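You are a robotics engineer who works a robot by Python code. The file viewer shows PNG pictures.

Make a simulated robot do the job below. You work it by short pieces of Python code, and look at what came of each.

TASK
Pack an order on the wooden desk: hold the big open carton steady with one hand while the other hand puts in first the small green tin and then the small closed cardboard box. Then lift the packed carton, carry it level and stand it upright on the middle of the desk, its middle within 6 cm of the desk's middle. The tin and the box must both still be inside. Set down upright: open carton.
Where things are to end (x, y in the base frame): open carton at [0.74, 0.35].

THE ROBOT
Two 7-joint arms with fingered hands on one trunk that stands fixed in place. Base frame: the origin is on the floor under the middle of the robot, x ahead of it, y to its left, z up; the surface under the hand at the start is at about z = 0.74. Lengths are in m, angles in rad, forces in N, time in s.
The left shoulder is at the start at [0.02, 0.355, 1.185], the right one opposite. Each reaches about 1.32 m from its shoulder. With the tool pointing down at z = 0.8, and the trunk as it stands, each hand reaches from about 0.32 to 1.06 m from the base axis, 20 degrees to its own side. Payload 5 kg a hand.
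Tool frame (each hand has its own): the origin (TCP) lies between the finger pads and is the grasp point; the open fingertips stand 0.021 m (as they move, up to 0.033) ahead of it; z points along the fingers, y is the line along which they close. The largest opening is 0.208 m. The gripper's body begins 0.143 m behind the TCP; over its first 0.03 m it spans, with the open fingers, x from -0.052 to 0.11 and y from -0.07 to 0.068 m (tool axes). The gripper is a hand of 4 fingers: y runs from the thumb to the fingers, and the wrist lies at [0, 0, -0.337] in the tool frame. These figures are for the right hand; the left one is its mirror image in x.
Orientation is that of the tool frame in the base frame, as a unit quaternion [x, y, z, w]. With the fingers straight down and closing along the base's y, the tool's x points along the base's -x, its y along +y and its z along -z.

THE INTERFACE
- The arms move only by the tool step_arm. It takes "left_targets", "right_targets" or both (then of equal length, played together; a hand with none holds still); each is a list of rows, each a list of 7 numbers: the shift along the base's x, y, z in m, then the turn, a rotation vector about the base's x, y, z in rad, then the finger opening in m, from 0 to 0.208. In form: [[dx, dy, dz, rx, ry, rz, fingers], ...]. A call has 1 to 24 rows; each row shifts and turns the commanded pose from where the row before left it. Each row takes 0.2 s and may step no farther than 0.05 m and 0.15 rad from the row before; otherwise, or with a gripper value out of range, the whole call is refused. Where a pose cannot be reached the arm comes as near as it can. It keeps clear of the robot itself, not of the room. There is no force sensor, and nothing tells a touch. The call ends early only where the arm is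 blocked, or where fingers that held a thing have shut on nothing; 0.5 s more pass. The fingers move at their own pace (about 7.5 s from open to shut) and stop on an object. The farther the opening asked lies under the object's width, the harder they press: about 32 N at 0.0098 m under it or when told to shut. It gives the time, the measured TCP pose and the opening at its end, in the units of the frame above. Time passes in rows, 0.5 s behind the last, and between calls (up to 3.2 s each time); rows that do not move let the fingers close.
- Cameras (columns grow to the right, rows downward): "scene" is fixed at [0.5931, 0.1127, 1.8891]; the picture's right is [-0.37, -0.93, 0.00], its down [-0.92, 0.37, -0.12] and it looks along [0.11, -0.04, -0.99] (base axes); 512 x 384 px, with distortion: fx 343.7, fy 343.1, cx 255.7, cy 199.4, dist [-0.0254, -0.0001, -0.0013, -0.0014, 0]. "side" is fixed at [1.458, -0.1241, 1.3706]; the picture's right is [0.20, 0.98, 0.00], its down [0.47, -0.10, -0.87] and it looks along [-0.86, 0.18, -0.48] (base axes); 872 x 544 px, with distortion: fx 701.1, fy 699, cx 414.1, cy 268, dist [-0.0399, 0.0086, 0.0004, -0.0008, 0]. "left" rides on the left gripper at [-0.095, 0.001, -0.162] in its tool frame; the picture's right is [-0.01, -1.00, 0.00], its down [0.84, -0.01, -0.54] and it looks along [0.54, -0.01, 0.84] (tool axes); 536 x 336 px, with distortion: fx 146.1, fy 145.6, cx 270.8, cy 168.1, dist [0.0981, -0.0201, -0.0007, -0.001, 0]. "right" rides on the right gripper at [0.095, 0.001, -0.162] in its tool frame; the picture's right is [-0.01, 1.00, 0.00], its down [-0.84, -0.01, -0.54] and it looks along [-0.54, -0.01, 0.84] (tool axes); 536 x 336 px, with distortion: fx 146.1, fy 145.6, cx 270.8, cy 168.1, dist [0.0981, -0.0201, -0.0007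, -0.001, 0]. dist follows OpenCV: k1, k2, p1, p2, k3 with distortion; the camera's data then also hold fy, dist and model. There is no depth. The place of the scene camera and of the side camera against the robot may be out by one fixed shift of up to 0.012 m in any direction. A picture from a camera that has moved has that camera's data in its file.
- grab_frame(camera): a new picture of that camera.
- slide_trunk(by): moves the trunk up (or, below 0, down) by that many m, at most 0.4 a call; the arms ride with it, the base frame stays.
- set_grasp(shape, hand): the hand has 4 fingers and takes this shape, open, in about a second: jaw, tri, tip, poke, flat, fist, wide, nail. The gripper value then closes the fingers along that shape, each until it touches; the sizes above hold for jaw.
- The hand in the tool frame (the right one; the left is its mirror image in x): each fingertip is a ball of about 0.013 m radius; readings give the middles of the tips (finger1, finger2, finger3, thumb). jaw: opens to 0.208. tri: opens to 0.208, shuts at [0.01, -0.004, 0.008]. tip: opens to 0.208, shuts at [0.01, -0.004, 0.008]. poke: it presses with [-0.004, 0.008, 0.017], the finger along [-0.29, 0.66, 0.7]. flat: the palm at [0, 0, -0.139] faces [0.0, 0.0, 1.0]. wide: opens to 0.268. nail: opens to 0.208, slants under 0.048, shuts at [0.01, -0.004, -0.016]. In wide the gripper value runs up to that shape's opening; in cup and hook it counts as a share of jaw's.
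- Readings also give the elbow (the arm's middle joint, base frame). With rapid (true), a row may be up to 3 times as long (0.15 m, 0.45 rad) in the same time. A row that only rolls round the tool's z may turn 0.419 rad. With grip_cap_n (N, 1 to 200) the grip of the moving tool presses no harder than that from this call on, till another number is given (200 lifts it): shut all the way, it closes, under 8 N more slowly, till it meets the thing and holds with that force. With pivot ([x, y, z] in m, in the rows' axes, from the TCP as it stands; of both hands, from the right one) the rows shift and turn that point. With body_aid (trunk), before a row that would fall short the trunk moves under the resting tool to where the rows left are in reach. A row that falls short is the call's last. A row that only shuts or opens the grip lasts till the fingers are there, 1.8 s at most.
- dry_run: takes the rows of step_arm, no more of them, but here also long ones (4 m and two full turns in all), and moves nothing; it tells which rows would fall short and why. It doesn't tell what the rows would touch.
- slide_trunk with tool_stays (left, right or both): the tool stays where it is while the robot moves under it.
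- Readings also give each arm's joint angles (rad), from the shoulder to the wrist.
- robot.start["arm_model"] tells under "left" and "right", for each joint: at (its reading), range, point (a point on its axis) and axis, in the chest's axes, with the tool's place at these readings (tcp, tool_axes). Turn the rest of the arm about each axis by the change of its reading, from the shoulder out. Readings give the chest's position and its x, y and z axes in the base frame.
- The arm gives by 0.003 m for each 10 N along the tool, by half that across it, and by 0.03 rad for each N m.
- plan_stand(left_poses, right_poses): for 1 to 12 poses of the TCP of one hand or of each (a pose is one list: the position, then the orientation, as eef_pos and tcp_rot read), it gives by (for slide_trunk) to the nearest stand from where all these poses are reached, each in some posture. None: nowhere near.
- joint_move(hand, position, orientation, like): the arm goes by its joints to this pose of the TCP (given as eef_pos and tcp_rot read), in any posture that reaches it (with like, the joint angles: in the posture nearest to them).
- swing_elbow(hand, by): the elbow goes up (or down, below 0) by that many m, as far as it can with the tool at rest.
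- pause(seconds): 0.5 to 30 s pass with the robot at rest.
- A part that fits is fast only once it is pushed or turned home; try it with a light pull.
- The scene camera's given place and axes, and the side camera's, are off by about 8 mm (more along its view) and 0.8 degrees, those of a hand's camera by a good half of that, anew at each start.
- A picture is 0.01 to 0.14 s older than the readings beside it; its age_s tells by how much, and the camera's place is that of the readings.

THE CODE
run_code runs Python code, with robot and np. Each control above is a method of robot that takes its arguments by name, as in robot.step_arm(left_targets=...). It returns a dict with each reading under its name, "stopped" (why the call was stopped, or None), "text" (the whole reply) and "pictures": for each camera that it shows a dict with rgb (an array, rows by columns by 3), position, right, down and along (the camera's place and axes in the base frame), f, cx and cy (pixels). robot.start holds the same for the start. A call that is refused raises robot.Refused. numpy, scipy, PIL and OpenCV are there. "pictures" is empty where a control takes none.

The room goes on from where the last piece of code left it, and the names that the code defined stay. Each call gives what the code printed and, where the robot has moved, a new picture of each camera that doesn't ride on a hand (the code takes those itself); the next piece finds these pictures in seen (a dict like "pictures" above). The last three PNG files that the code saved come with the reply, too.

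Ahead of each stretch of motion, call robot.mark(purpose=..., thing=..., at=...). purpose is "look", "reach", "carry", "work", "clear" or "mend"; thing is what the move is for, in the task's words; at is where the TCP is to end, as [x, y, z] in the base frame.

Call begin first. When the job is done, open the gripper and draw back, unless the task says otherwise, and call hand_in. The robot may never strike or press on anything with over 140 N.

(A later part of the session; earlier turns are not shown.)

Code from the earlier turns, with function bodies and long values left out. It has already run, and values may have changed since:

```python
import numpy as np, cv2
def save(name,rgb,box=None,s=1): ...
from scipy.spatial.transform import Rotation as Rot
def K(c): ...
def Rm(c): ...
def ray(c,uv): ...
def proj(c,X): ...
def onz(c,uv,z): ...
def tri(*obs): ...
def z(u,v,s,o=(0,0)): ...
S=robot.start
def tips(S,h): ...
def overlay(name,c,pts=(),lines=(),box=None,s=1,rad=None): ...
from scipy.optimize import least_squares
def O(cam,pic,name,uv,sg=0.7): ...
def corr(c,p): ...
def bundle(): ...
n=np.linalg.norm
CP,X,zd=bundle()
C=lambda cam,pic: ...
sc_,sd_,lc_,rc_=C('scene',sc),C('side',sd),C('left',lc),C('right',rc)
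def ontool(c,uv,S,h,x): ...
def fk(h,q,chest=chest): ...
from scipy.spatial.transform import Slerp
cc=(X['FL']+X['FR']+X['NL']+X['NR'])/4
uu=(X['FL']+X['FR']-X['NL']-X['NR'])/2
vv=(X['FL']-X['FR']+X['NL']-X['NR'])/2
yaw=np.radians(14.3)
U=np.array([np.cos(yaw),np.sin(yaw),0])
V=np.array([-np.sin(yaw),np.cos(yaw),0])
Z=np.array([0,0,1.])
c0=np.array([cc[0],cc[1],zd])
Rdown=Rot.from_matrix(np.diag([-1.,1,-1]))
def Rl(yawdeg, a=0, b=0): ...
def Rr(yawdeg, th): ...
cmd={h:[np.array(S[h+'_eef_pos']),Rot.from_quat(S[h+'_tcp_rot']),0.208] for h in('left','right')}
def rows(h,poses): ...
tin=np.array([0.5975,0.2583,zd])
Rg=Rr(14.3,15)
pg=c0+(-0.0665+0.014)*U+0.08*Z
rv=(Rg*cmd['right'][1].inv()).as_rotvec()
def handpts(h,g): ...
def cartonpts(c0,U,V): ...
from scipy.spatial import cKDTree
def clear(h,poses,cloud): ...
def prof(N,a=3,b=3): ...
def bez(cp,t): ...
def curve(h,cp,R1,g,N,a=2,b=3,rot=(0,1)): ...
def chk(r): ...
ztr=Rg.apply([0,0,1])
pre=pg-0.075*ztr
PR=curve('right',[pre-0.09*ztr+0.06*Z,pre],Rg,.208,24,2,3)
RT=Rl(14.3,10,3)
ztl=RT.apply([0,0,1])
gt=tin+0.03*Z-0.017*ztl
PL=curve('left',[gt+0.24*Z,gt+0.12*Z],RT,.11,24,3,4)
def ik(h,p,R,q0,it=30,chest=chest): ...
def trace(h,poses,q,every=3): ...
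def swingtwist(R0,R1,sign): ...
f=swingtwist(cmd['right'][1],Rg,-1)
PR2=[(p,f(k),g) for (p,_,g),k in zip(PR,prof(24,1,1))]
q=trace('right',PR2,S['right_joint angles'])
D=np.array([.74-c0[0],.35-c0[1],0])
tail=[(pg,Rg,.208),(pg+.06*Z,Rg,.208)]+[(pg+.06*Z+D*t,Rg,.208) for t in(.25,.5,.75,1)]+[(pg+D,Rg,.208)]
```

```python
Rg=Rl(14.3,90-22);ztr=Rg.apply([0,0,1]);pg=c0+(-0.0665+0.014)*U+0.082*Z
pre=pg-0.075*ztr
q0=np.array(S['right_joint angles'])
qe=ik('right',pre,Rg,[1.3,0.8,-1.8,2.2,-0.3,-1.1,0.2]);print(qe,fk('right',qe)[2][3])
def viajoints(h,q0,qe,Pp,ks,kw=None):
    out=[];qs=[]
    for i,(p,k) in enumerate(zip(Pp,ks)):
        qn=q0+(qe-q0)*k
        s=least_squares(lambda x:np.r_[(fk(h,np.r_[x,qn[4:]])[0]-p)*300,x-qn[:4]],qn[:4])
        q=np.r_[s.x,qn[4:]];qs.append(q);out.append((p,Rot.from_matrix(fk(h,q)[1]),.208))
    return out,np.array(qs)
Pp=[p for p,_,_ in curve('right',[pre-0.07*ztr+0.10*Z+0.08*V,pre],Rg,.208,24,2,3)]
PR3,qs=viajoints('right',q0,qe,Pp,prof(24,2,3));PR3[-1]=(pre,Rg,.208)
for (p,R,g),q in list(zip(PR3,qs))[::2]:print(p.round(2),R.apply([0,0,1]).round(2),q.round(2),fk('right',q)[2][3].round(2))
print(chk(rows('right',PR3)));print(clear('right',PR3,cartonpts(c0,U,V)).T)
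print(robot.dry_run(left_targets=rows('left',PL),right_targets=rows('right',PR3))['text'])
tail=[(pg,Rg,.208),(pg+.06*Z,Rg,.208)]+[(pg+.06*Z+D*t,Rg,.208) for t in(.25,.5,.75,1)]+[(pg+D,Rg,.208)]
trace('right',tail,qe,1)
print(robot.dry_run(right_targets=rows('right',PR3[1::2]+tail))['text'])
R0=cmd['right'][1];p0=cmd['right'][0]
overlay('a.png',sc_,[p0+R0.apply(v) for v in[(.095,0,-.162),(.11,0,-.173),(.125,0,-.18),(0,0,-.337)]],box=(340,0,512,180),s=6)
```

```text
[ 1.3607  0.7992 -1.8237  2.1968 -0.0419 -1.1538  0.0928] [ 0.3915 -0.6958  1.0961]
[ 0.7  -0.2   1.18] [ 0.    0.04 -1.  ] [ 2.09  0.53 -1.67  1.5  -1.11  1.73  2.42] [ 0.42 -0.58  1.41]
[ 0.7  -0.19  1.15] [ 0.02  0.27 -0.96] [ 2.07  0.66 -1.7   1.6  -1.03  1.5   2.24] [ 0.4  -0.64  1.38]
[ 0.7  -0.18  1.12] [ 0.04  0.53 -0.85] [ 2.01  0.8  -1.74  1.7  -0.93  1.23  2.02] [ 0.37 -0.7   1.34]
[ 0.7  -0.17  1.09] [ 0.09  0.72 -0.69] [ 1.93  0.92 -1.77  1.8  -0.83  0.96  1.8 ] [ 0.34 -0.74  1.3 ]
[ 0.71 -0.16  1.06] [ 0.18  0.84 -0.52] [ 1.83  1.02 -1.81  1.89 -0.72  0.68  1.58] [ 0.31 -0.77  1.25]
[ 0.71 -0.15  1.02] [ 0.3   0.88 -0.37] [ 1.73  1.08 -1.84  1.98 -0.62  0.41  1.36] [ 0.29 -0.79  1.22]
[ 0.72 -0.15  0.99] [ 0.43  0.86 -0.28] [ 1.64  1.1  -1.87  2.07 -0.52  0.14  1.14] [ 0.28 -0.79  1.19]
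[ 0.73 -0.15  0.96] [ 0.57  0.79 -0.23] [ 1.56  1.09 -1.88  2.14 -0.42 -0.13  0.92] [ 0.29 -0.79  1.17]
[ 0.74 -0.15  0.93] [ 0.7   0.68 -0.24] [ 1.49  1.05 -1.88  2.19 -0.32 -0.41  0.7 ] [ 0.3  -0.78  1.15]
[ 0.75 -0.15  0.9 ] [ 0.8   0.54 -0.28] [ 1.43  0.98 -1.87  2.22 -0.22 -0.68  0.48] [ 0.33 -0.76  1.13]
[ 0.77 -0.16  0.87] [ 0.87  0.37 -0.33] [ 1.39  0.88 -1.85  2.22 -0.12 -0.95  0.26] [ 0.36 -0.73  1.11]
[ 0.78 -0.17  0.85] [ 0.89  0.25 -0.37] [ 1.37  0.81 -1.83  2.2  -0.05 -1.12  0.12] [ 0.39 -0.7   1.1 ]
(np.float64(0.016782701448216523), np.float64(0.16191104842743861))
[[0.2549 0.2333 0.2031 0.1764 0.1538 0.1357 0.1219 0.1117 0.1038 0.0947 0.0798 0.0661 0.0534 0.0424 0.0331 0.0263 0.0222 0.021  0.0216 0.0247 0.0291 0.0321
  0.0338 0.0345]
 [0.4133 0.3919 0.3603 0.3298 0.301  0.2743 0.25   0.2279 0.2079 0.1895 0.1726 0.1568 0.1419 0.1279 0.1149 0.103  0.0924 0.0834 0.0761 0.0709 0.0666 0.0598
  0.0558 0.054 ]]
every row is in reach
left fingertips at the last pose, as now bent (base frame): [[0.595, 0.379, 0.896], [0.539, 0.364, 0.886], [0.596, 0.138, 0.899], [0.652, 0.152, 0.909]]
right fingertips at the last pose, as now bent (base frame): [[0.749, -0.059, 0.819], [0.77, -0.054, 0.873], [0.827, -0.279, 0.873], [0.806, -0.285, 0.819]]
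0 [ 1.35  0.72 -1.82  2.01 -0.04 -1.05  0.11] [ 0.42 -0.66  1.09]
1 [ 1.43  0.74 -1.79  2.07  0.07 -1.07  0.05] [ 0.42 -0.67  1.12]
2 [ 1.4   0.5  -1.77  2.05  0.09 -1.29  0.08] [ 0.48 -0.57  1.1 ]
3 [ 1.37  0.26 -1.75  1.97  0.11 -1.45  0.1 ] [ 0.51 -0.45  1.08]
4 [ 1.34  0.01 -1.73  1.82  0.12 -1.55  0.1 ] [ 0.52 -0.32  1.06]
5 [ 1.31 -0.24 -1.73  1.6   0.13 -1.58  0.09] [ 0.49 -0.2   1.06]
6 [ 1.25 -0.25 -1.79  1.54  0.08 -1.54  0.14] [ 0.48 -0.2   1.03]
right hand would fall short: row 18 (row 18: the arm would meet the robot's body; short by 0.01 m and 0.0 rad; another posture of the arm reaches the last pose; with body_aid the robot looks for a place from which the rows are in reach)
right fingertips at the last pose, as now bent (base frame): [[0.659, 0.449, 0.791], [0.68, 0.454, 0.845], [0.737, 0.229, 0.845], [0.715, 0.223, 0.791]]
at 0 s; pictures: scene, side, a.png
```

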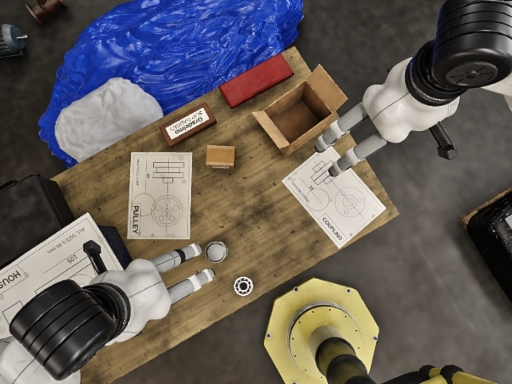

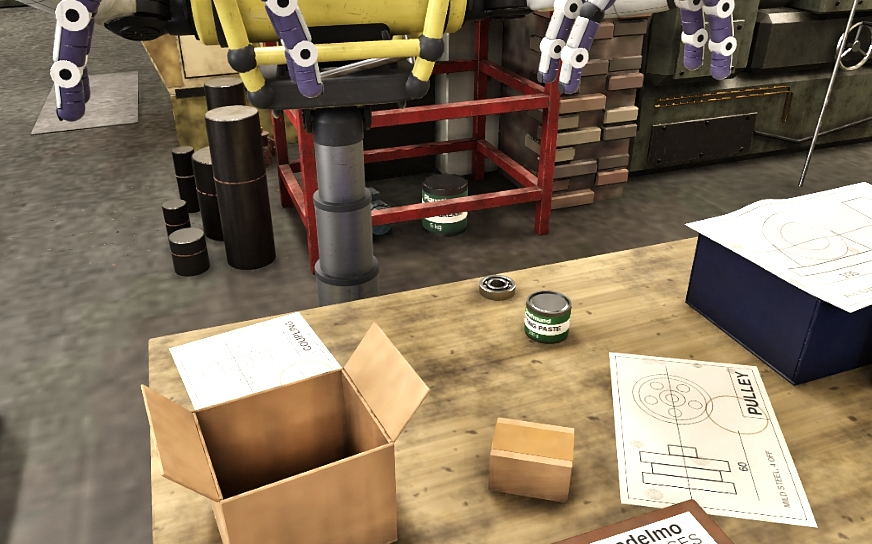

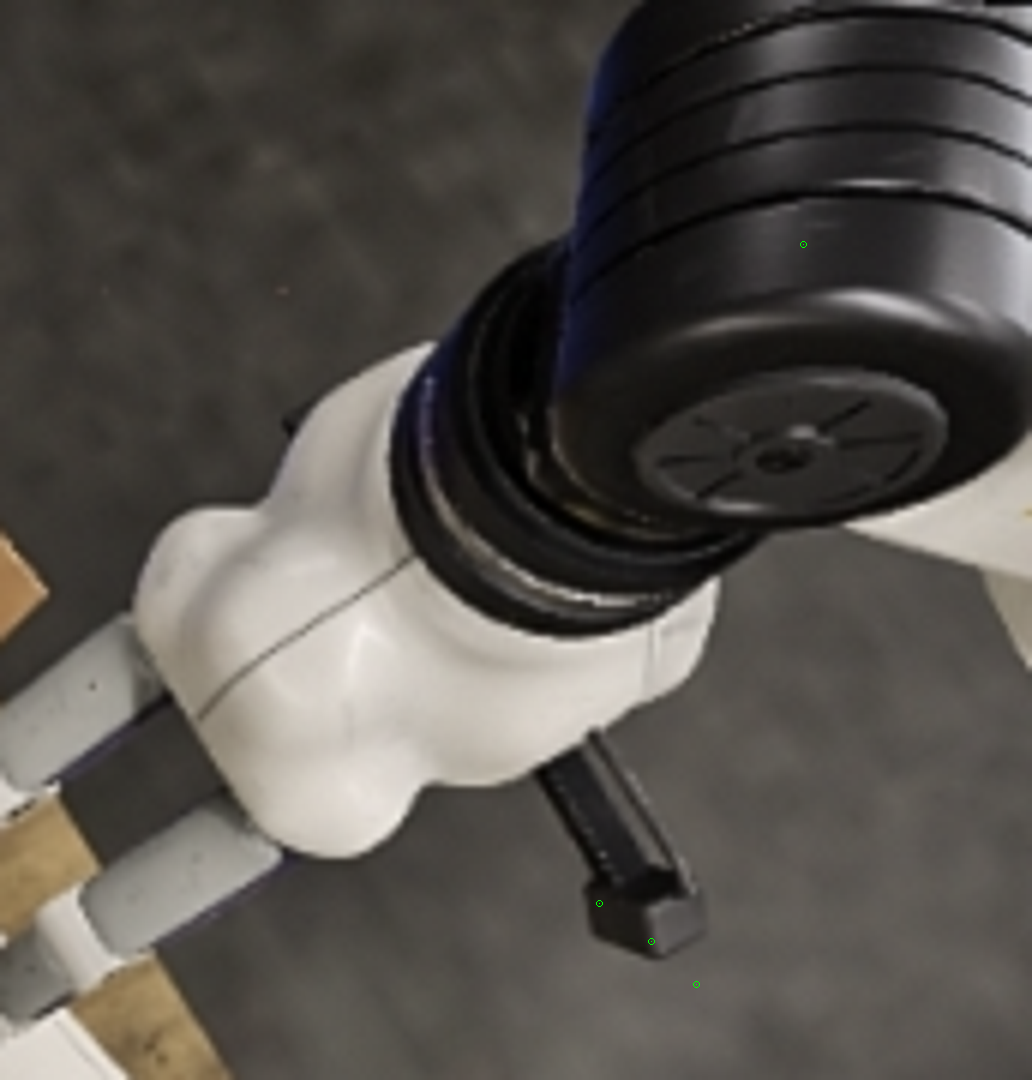

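```python
def retime(h,poses,N,a=2,b=3,wr=0.3):
    Ps=np.array([cmd[h][0]]+[p for p,_,_ in poses]);Rs=Rot.concatenate([cmd[h][1]]+[R for _,R,_ in poses]);gs=[poses[0][2]]+[g for _,_,g in poses]
    d=np.hypot(n(np.diff(Ps,axis=0),axis=1),wr*(Rs[1:]*Rs[:-1].inv()).magnitude())+1e-9
    s=np.r_[0,np.cumsum(d)];s/=s[-1];sl=Slerp(s,Rs)
    return [(np.array([np.interp(k,s,Ps[:,i]) for i in range(3)]),sl(min(k,1)),gs[min(np.searchsorted(s,k),len(gs)-1)]) for k in prof(N,a,b)]
pre=pg-0.085*ztr
qe=ik('right',pre,Rg,qe)
Pp=[p for p,_,_ in curve('right',[pre-0.11*ztr+0.09*Z+0.03*V,pre],Rg,.208,40,0,0)]
PR3,qs=viajoints('right',q0,qe,Pp,prof(40,0,0));PR3[-1]=(pre,Rg,.208)
PR4=retime('right',PR3,24,1,2,1.0)
print(chk(rows('right',PR4)));print(clear('right',PR4,cartonpts(c0,U,V)).T)
print(robot.dry_run(left_targets=rows('left',PL),right_targets=rows('right',PR4))['text'])
goal=np.array([.74,.35,zd])
def cpose(c,dy,g=.208):
    Rz=Rot.from_euler('z',dy,degrees=True);return (c+Rz.apply(pg-c0),Rz*Rg,g)
for dy in(10,20,25):
    tail=[(pg,Rg,.208)]+[cpose(c0+D*t+.06*Z,dy*t) for t in(0,.25,.5,.75,1)]+[cpose(goal,dy)]
    print(dy,robot.dry_run(right_targets=rows('right',PR4[1::2]+tail))['text'].split('\n')[0])
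```

```text
(np.float64(0.021450811615003906), np.float64(0.1113181592674733))
[[0.2553 0.2348 0.2145 0.1949 0.1763 0.1592 0.1436 0.1298 0.1176 0.107  0.0974 0.088  0.0772 0.0659 0.0555 0.0481 0.0442 0.0432 0.0435 0.0441 0.044  0.043
  0.0418 0.041 ]
 [0.4133 0.3918 0.3697 0.3474 0.3251 0.3031 0.2813 0.2601 0.2394 0.2192 0.1993 0.1796 0.1602 0.1412 0.1235 0.1079 0.0952 0.0854 0.0784 0.0737 0.0711 0.0644
  0.0599 0.0578]]
every row is in reach
left fingertips at the last pose, as now bent (base frame): [[0.595, 0.379, 0.896], [0.539, 0.364, 0.886], [0.596, 0.138, 0.899], [0.652, 0.152, 0.909]]
right fingertips at the last pose, as now bent (base frame): [[0.74, -0.061, 0.823], [0.761, -0.056, 0.877], [0.818, -0.281, 0.877], [0.797, -0.287, 0.823]]
10 every row is in reach
20 every row is in reach
25 every row is in reach
at 0 s; pictures: scene, side
```

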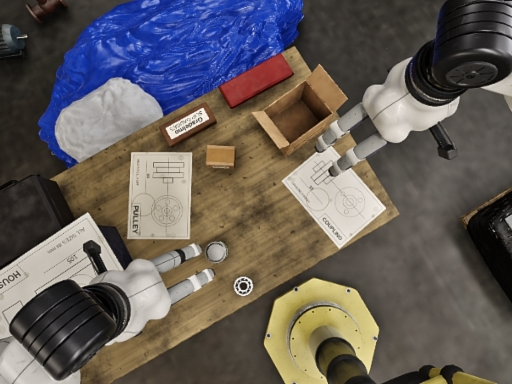

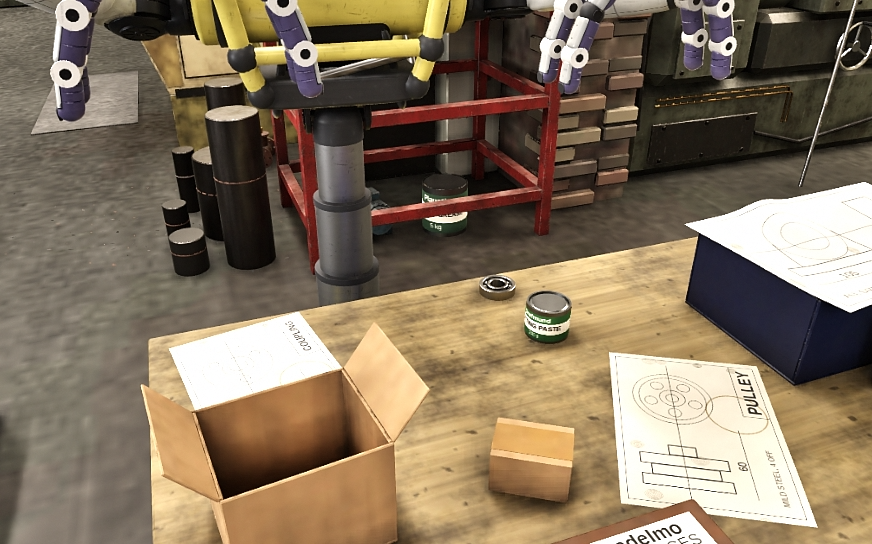

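```python
def go(left=None,right=None,**kw):
    global S
    a={}
    if left:a['left_targets']=rows('left',left)
    if right:a['right_targets']=rows('right',right)
    S=robot.step_arm(**a,**kw)
    print('stopped:',S['stopped'],'t',S['clock'],'chest',S['chest position'])
    for h,ps in(('left',left),('right',right)):
        if ps:cmd[h]=list(ps[-1])
        print(h,S[h+'_eef_pos'],'err',np.array(S[h+'_eef_pos'])-cmd[h][0],(Rot.from_quat(S[h+'_tcp_rot'])*cmd[h][1].inv()).as_rotvec(),'w',S[h+'_gripper_width'],'\n q',S[h+'_joint angles'],'elbow',S[h+'_elbow'],'\n tips',S[h+'_fingertips'])
    return S
PL=curve('left',[gt+0.22*Z,gt+0.08*Z],RT,.09,24,3,4)
robot.mark(purpose='reach',thing='big open carton',at=pg.tolist())
go(PL,PR4)
print(S['pictures'].keys())
def pic(cam):
    r=robot.grab_frame(camera=cam);return r['pictures'][cam]
def cartonlines(c0,U,V,a=.0665,b=.083,h=.139):
    P_=lambda u,v,w:c0+u*U+v*V+w*Z
    L=[[P_(su*a,sv*b,w) for su,sv in((1,1),(1,-1),(-1,-1),(-1,1),(1,1))] for w in(0,h)]
    L+=[[P_(su*a,sv*b,0),P_(su*a,sv*b,h)] for su in(1,-1) for sv in(1,-1)]
    L+=[[P_(a,s*b,h),P_(a,s*(b+.041),h+.05),P_(-a,s*(b+.041),h+.05),P_(-a,s*b,h)] for s in(1,-1)]
    return L
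def circ(c,r): return [c+r*np.array([np.cos(t),np.sin(t),0]) for t in np.linspace(0,2*np.pi,33)]
l1,r1=pic('left'),pic('right');S1=S
overlay('a.png',C('left',l1),tips(S,'left'),[circ(tin,.0345),circ(tin+.052*Z,.0345)],box=(120,20,420,280),s=4,rad=.013)
overlay('b.png',C('right',r1),tips(S,'right'),cartonlines(c0,U,V),box=(120,20,420,280),s=4,rad=.013)
```

```text
stopped: None t 6.4 chest [0.0006, -0.0003, 1.1844]
left [0.5949, 0.2589, 0.8652] err [ 0.0005  0.0005 -0.0002] [-0.0013 -0.0009 -0.0066] w 0.0904 
 q [1.634, 0.843, -1.613, 2.178, -1.71, 1.499, 0.019] elbow [0.3865, 0.712, 1.2045] 
 tips [[-0.0293, 0.0577, 0.0081], [0.0285, 0.0578, 0.0075], [0.0293, -0.0579, 0.0078], [-0.0296, -0.0583, 0.009]]
right [0.7705, -0.1731, 0.8548] err [ 0.     -0.0002  0.0022] [-0.0011  0.0017  0.0062] w 0.2079 
 q [1.674, 0.709, -2.183, 2.22, -0.045, -1.171, 0.375] elbow [0.4276, -0.6636, 1.205] 
 tips [[0.0288, 0.1168, 0.008], [-0.0293, 0.1169, 0.0083], [-0.0283, -0.1167, 0.0077], [0.0284, -0.117, 0.0078]]
dict_keys([])
at 6 s; pictures: scene, side, a.png, b.png
```

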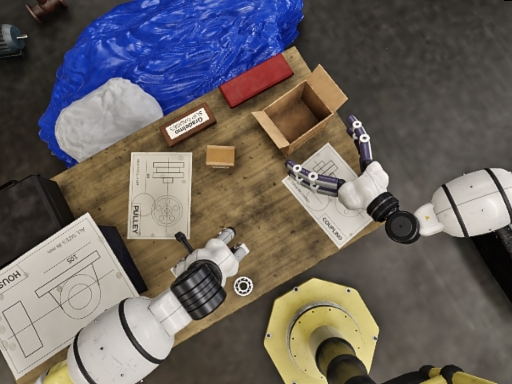

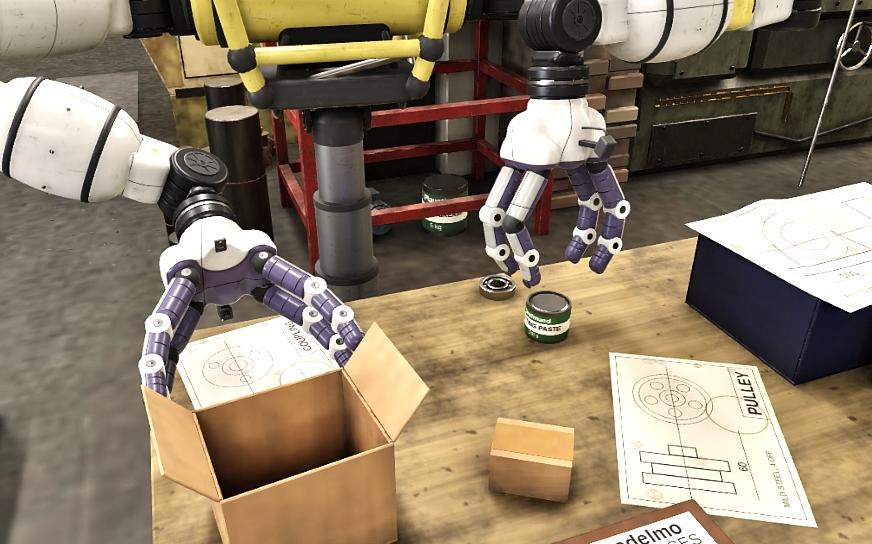

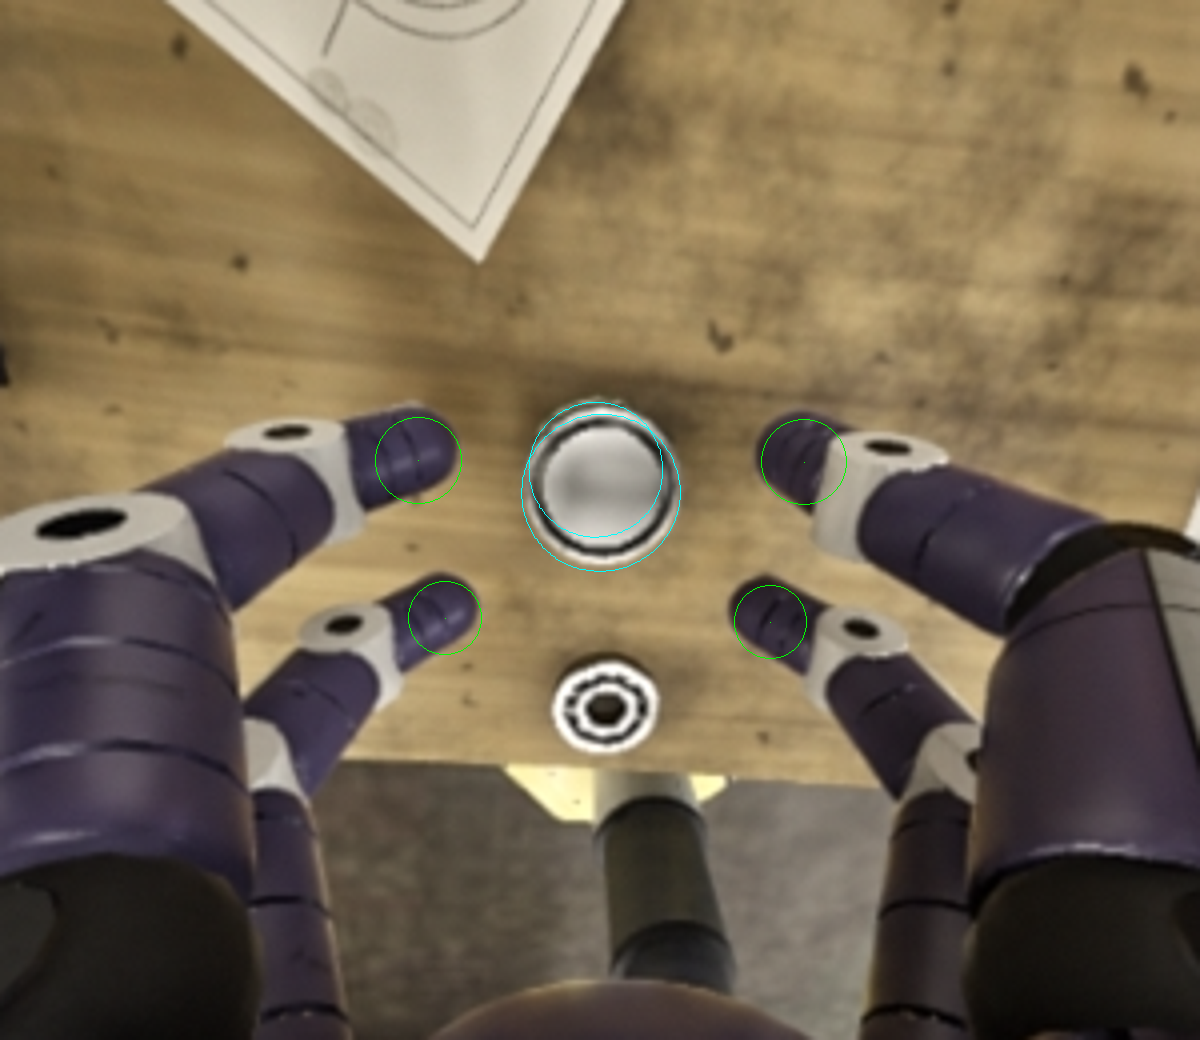

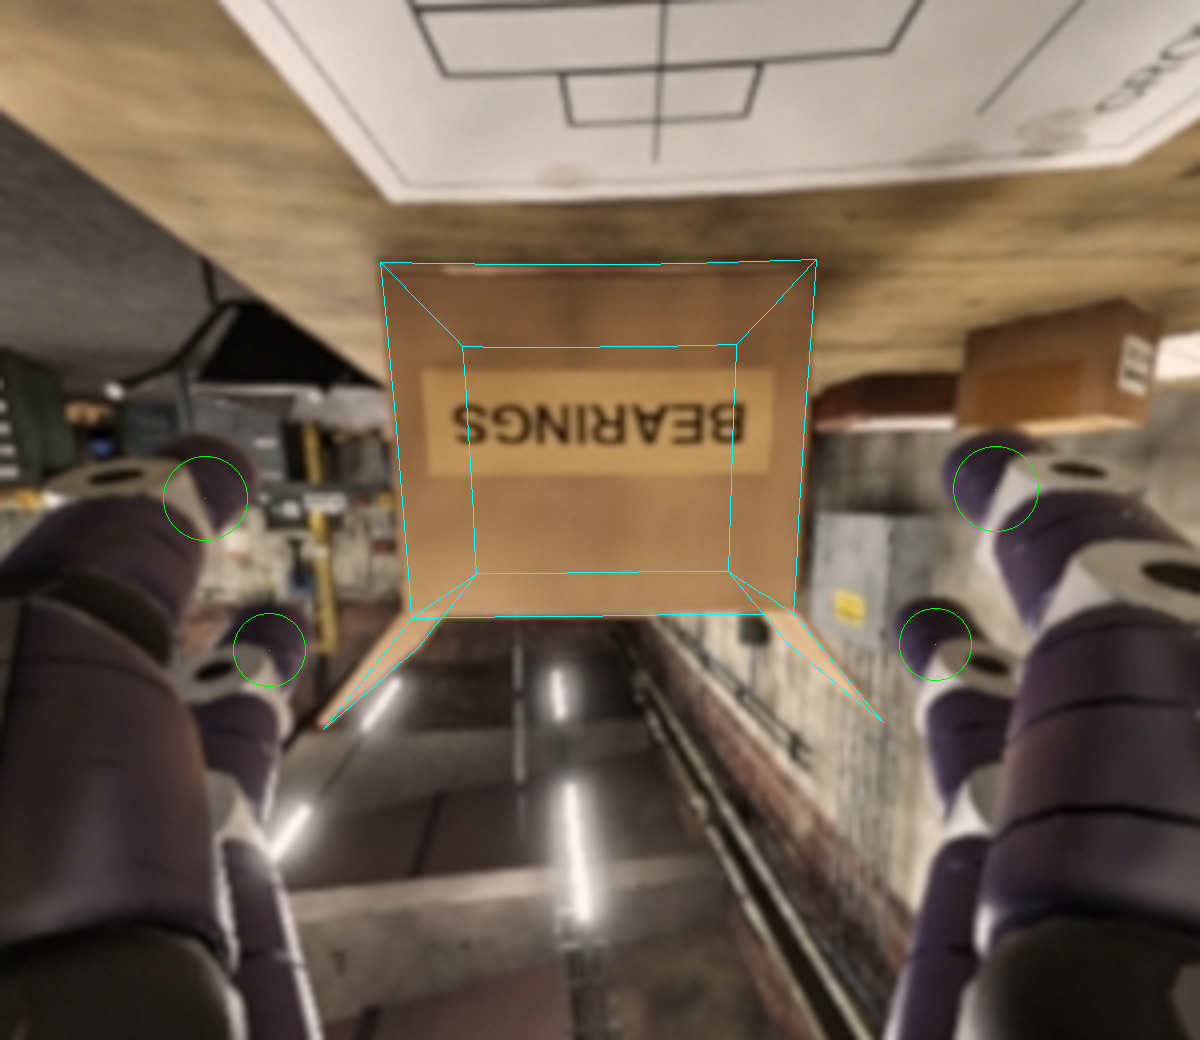

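```python
sd1=C('side',seen['side'])
save('a.png',sd1['rgb'],(470,130,640,300),7)
for uv,x in [((81,523),-.046),((286,432),-.044),((343,624),.015),((887,447),-.044),((861,628),.015)]:
    print(ontool(C('left',l1),z(*uv,4,(120,20)),S,'left',x))
```

```text
[-0.046   0.0888 -0.07  ]
[-0.044   0.0816 -0.014 ]
[ 0.015   0.0816 -0.0148]
[-0.044  -0.0673 -0.0199]
[ 0.015  -0.0778 -0.0148]
at 6 s; pictures: a.png
```

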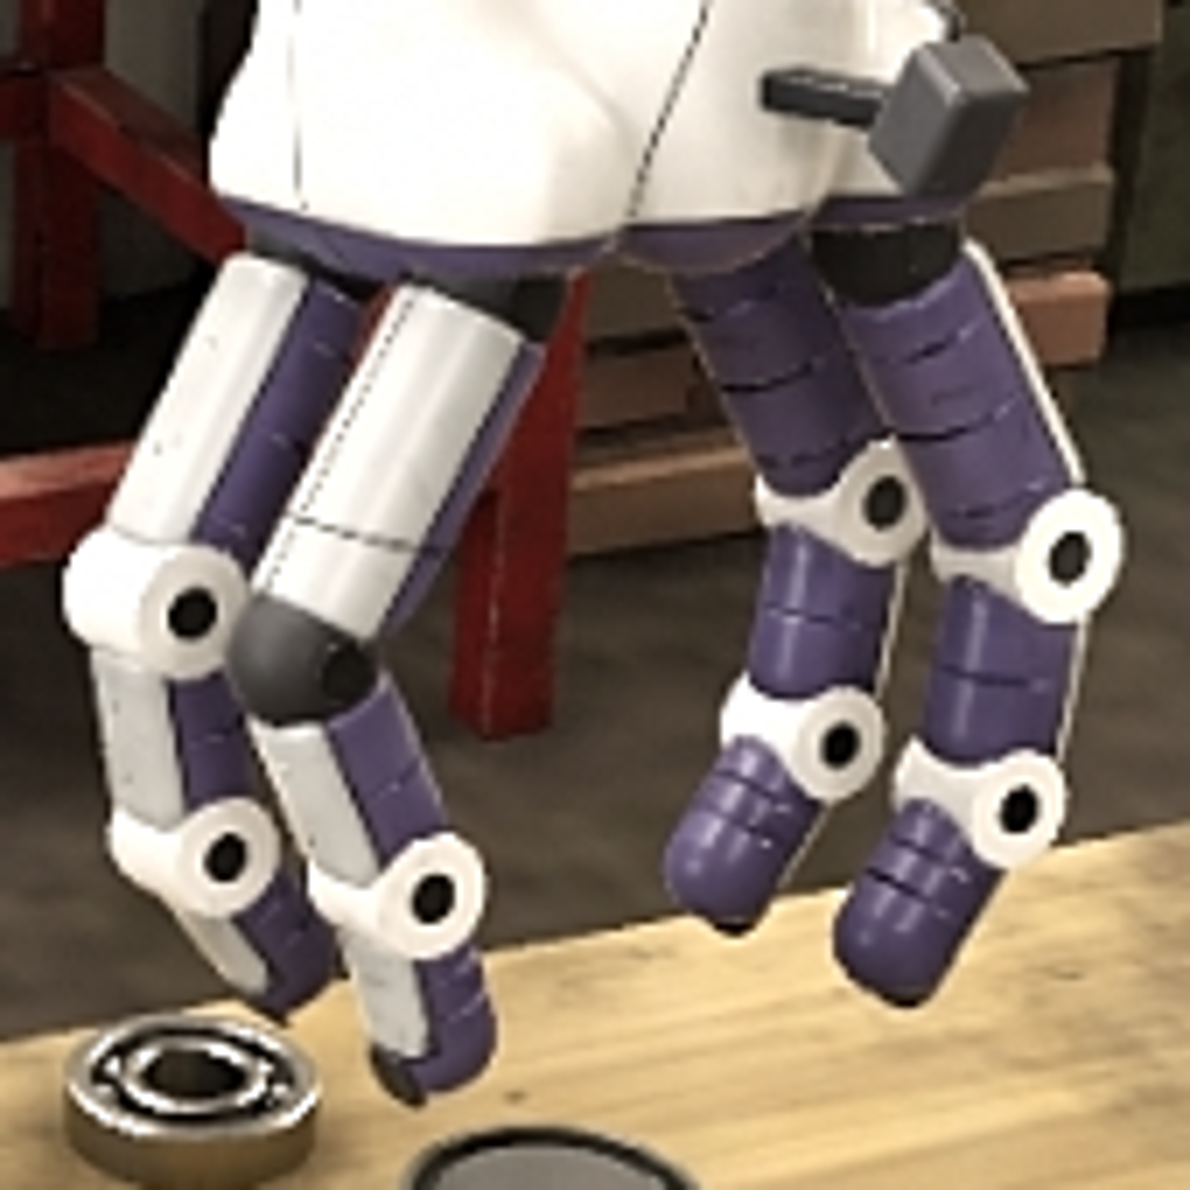

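```python
for a,b,du in[(0,0,-.015),(2,2,-.012),(3,3,-.012),(2,5,-.012),(4,4,-.012),(3,6,-.012),(5,5,-.01)]:
    R=Rl(14.3,a,b);zt=R.apply([0,0,1])
    rim=c0+0.139*Z+du*U
    ps=[(tin+.05*Z,R,.05),(tin+.25*Z,R,.05),(rim+0.125*Z+0.06*V,R,.05),(rim+0.09*Z,R,.05),(rim+0.04*Z,R,.05),(rim+zt*0.04,R,.05)]
    print(a,b,np.array([n(p-.337*zt-[.0206,.355,1.185]) for p,_,_ in ps]));print(robot.dry_run(left_targets=rows('left',ps))['text'].split('\n')[0])
for uv,x in [((1070,558),-.046),((1018,808),-.044),((885,502),.012),((838,742),.014),((193,612),.012),((226,857),.014),((433,896),-.044),((302,660),-.029)]:
    print(ontool(sd1,z(*uv,7,(470,130)),S,'left',x))
```

```text
0 0 [0.5879 0.6016 0.968  1.0037 0.999  0.9966]
left hand would fall short: row 4, 5, 6 (row 4: the arm would meet the robot's body; short by 0.057 m and 0.0 rad; no clear posture reaches the last pose from here; it does with the tool turned by [-0.14, -0.227, 0.0] rad about the base axes; with body_aid the robot looks for a place from which the rows are in reach)
2 2 [0.5726 0.5865 0.9538 0.9893 0.9845 0.9841]
left hand would fall short: row 4, 5, 6 (row 4: the arm would meet the robot's body; short by 0.03 m and 0.0 rad; no clear posture reaches the last pose from here; it does with the tool turned by [-0.14, -0.227, 0.0] rad about the base axes; with body_aid the robot looks for a place from which the rows are in reach)
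3 3 [0.565  0.5789 0.9455 0.981  0.9762 0.9768]
left hand would fall short: row 4, 5, 6 (row 4: the arm would meet the robot's body; short by 0.016 m and 0.0 rad; no clear posture reaches the last pose from here; it does with the tool turned by [-0.14, -0.227, 0.0] rad about the base axes; with body_aid the robot looks for a place from which the rows are in reach)
2 5 [0.566  0.5797 0.9422 0.9771 0.9723 0.9734]
left hand would fall short: row 4, 5, 6 (row 4: the arm would meet the robot's body; short by 0.006 m and 0.0 rad; no clear posture reaches the last pose from here; it does with the tool turned by [0.07, -0.244, 0.017] rad about the base axes; with body_aid the robot looks for a place from which the rows are in reach)
4 4 [0.5574 0.5713 0.9373 0.9727 0.9679 0.9695]
left hand would fall short: row 6 (row 6: the arm would meet the robot's body; short by 0.04 m and 0.0 rad; no clear posture reaches the last pose from here; it does with the tool turned by [-0.244, -0.07, -0.017] rad about the base axes; with body_aid the robot looks for a place from which the rows are in reach)
3 6 [0.5586 0.5722 0.9339 0.9688 0.964  0.9661]
every row is in reach
5 5 [0.55   0.5637 0.9305 0.9658 0.9611 0.9637]
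every row is in reach
[-0.046   0.0874 -0.0734]
[-0.044   0.079  -0.0201]
[ 0.012   0.0866 -0.074 ]
[ 0.014   0.0783 -0.0205]
[ 0.012  -0.0889 -0.0743]
[ 0.014  -0.0796 -0.0202]
[-0.044  -0.0682 -0.0257]
[-0.029  -0.0895 -0.0736]
at 6 s; pictures: scene, side
```

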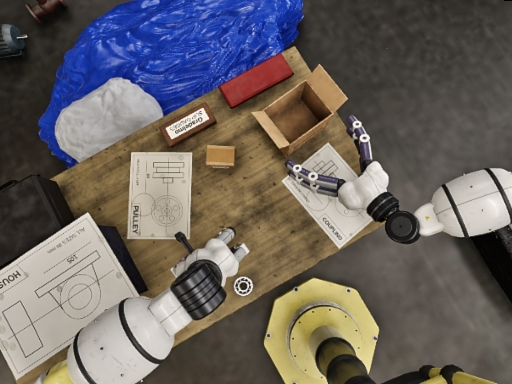

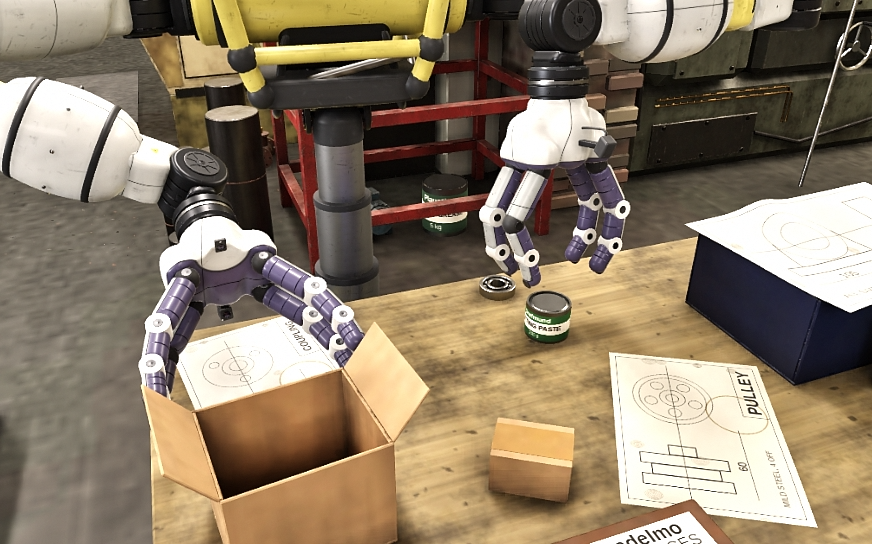

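```python
robot.mark(purpose='reach',thing='small green tin',at=[0.597,0.258,0.79])
S=robot.set_grasp(shape='tip',hand='left');print(S['text'])
l2=pic('left');s2=pic('side')
overlay('a.png',C('side',s2),tips(S,'left'),box=(440,110,680,310),s=5,rad=.013)
overlay('b.png',C('left',l2),tips(S,'left'),s=2.5,rad=.013)
```

```text
clock: 7.3
left_eef_pos: [0.595, 0.2588, 0.8654]
left_tcp_rot: [-0.123, 0.988, -0.016, 0.09]
left_gripper_width: 0.194
left_shape: tip
left_fingertips: [[-0.029, 0.1163, 0.008], [0.0287, 0.1156, 0.008], [0.029, -0.1161, 0.008], [-0.0298, -0.1151, 0.0095]]
left_joint angles: [1.634, 0.843, -1.613, 2.178, -1.71, 1.497, 0.017]
left_elbow: [0.3862, 0.7103, 1.2061]
right_eef_pos: [0.7707, -0.1728, 0.855]
right_tcp_rot: [-0.103, 0.823, 0.07, 0.554]
right_gripper_width: 0.2079
right_shape: jaw
right_fingertips: [[0.0288, 0.1168, 0.008], [-0.0293, 0.1169, 0.0083], [-0.0283, -0.1167, 0.0077], [0.0284, -0.117, 0.0078]]
right_joint angles: [1.676, 0.709, -2.182, 2.22, -0.044, -1.169, 0.375]
right_elbow: [0.4268, -0.6639, 1.2074]
trunk travel left (down, up): [-0.562, 0.059]
chest position: [0.0006, -0.0003, 1.1843]
chest axes: [[1.0, 0.0, -0.0012], [0.0, 1.0, 0.0], [0.0012, 0.0, 1.0]]
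at 7 s; pictures: scene, side, a.png, b.png
```

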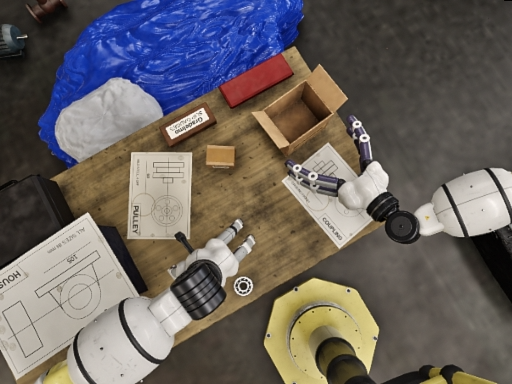

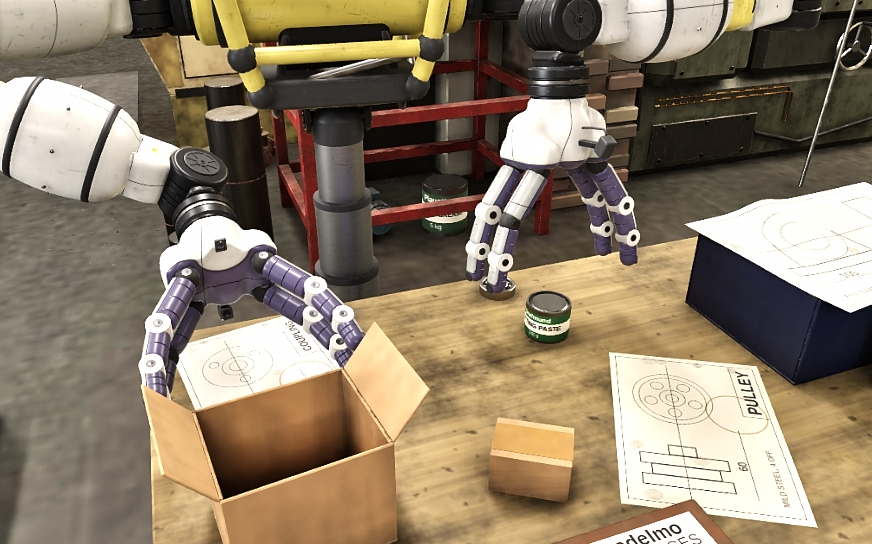

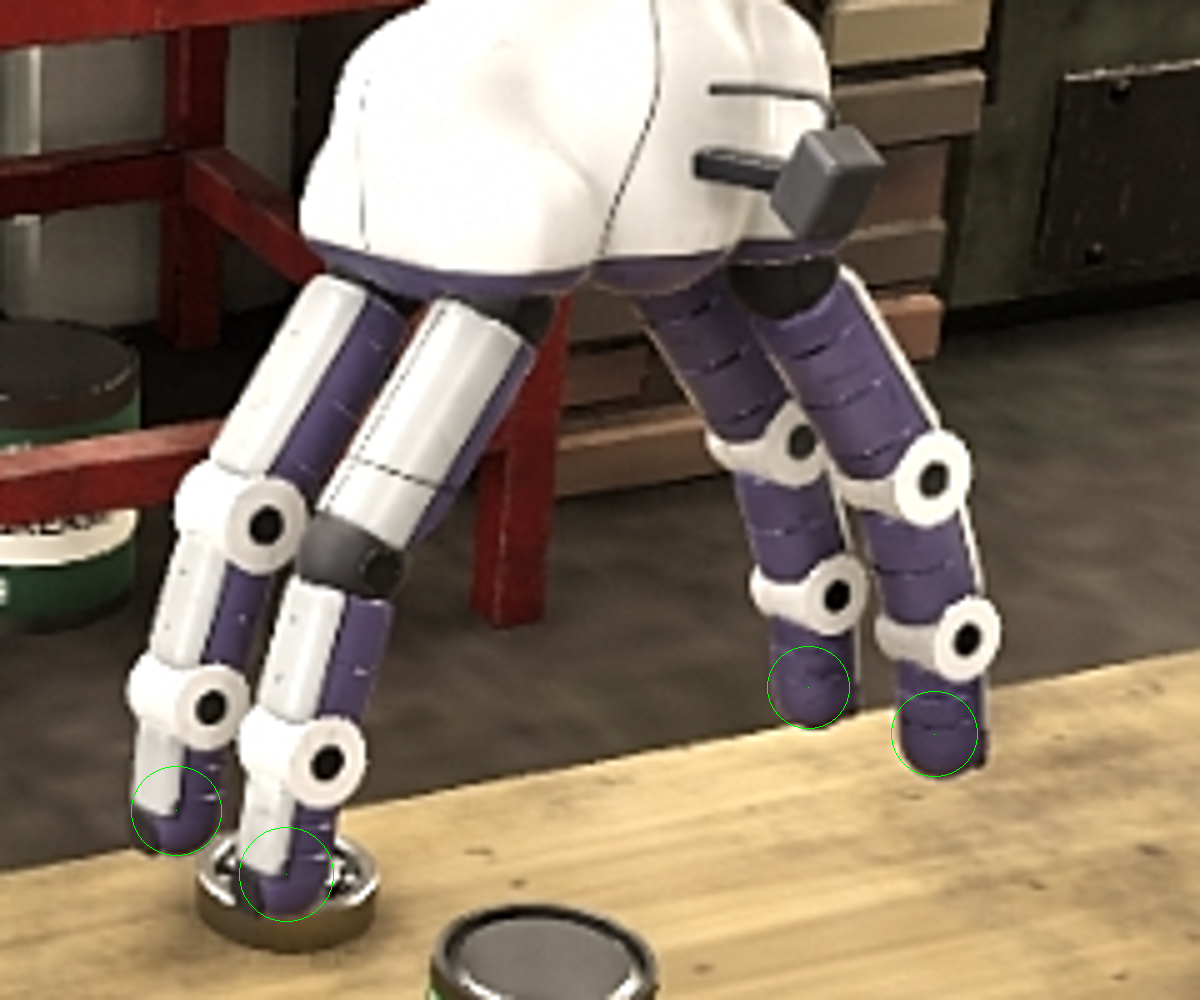

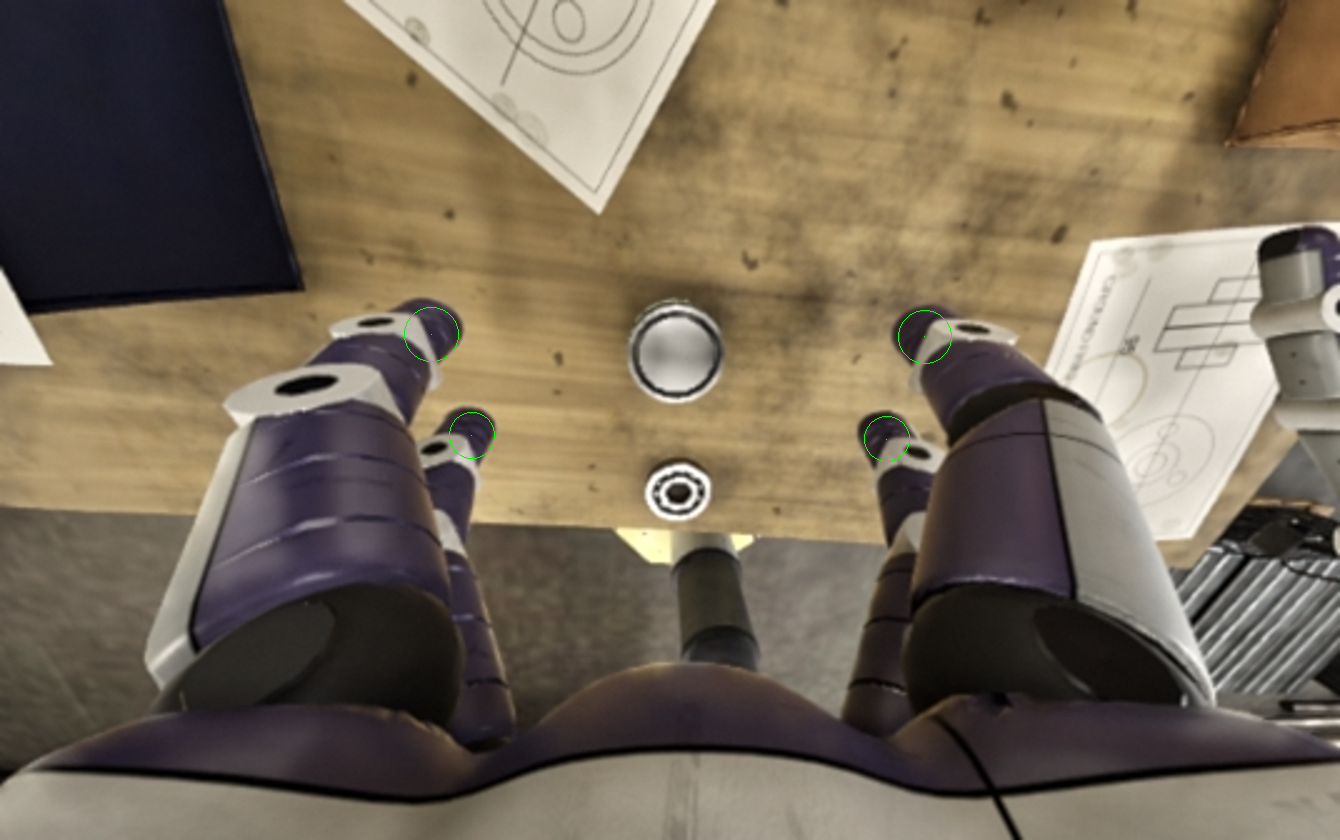

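```python
pg=c0+(-0.0665+0.024)*U+0.077*Z
PR=curve('right',[pg],Rg,.19,7,1,3)
robot.mark(purpose='reach',thing='big open carton',at=pg.tolist())
go([(cmd['left'][0],cmd['left'][1],.18)]*7,PR)
r2=pic('right');s2=pic('scene')
overlay('a.png',C('scene',s2),tips(S,'right'),cartonlines(c0,U,V),box=(230,50,400,220),s=6,rad=.013)
overlay('b.png',C('right',r2),tips(S,'right'),cartonlines(c0,U,V),box=(120,20,420,280),s=4,rad=.013)
```

```text
stopped: None t 9.3 chest [0.0001, 0.0014, 1.1834]
left [0.5949, 0.2589, 0.865] err [ 0.0005  0.0005 -0.0004] [-0.0013 -0.0009 -0.0066] w 0.1785 
 q [1.63, 0.843, -1.607, 2.178, -1.71, 1.501, 0.019] elbow [0.3862, 0.7123, 1.2068] 
 tips [[-0.0289, 0.1026, 0.0087], [0.0286, 0.1014, 0.0091], [0.0295, -0.1027, 0.0089], [-0.0292, -0.1028, 0.0075]]
right [0.8572, -0.1494, 0.814] err [ 0.0007  0.0015 -0.0017] [ 0.001  -0.0008  0.0002] w 0.1883 
 q [1.627, 0.602, -2.166, 1.977, -0.042, -1.042, 0.412] elbow [0.459, -0.618, 1.1887] 
 tips [[0.0294, 0.1063, 0.0079], [-0.0288, 0.1072, 0.0083], [-0.0292, -0.1071, 0.0091], [0.0292, -0.1081, 0.009]]
at 9 s; pictures: scene, side, a.png, b.png
```

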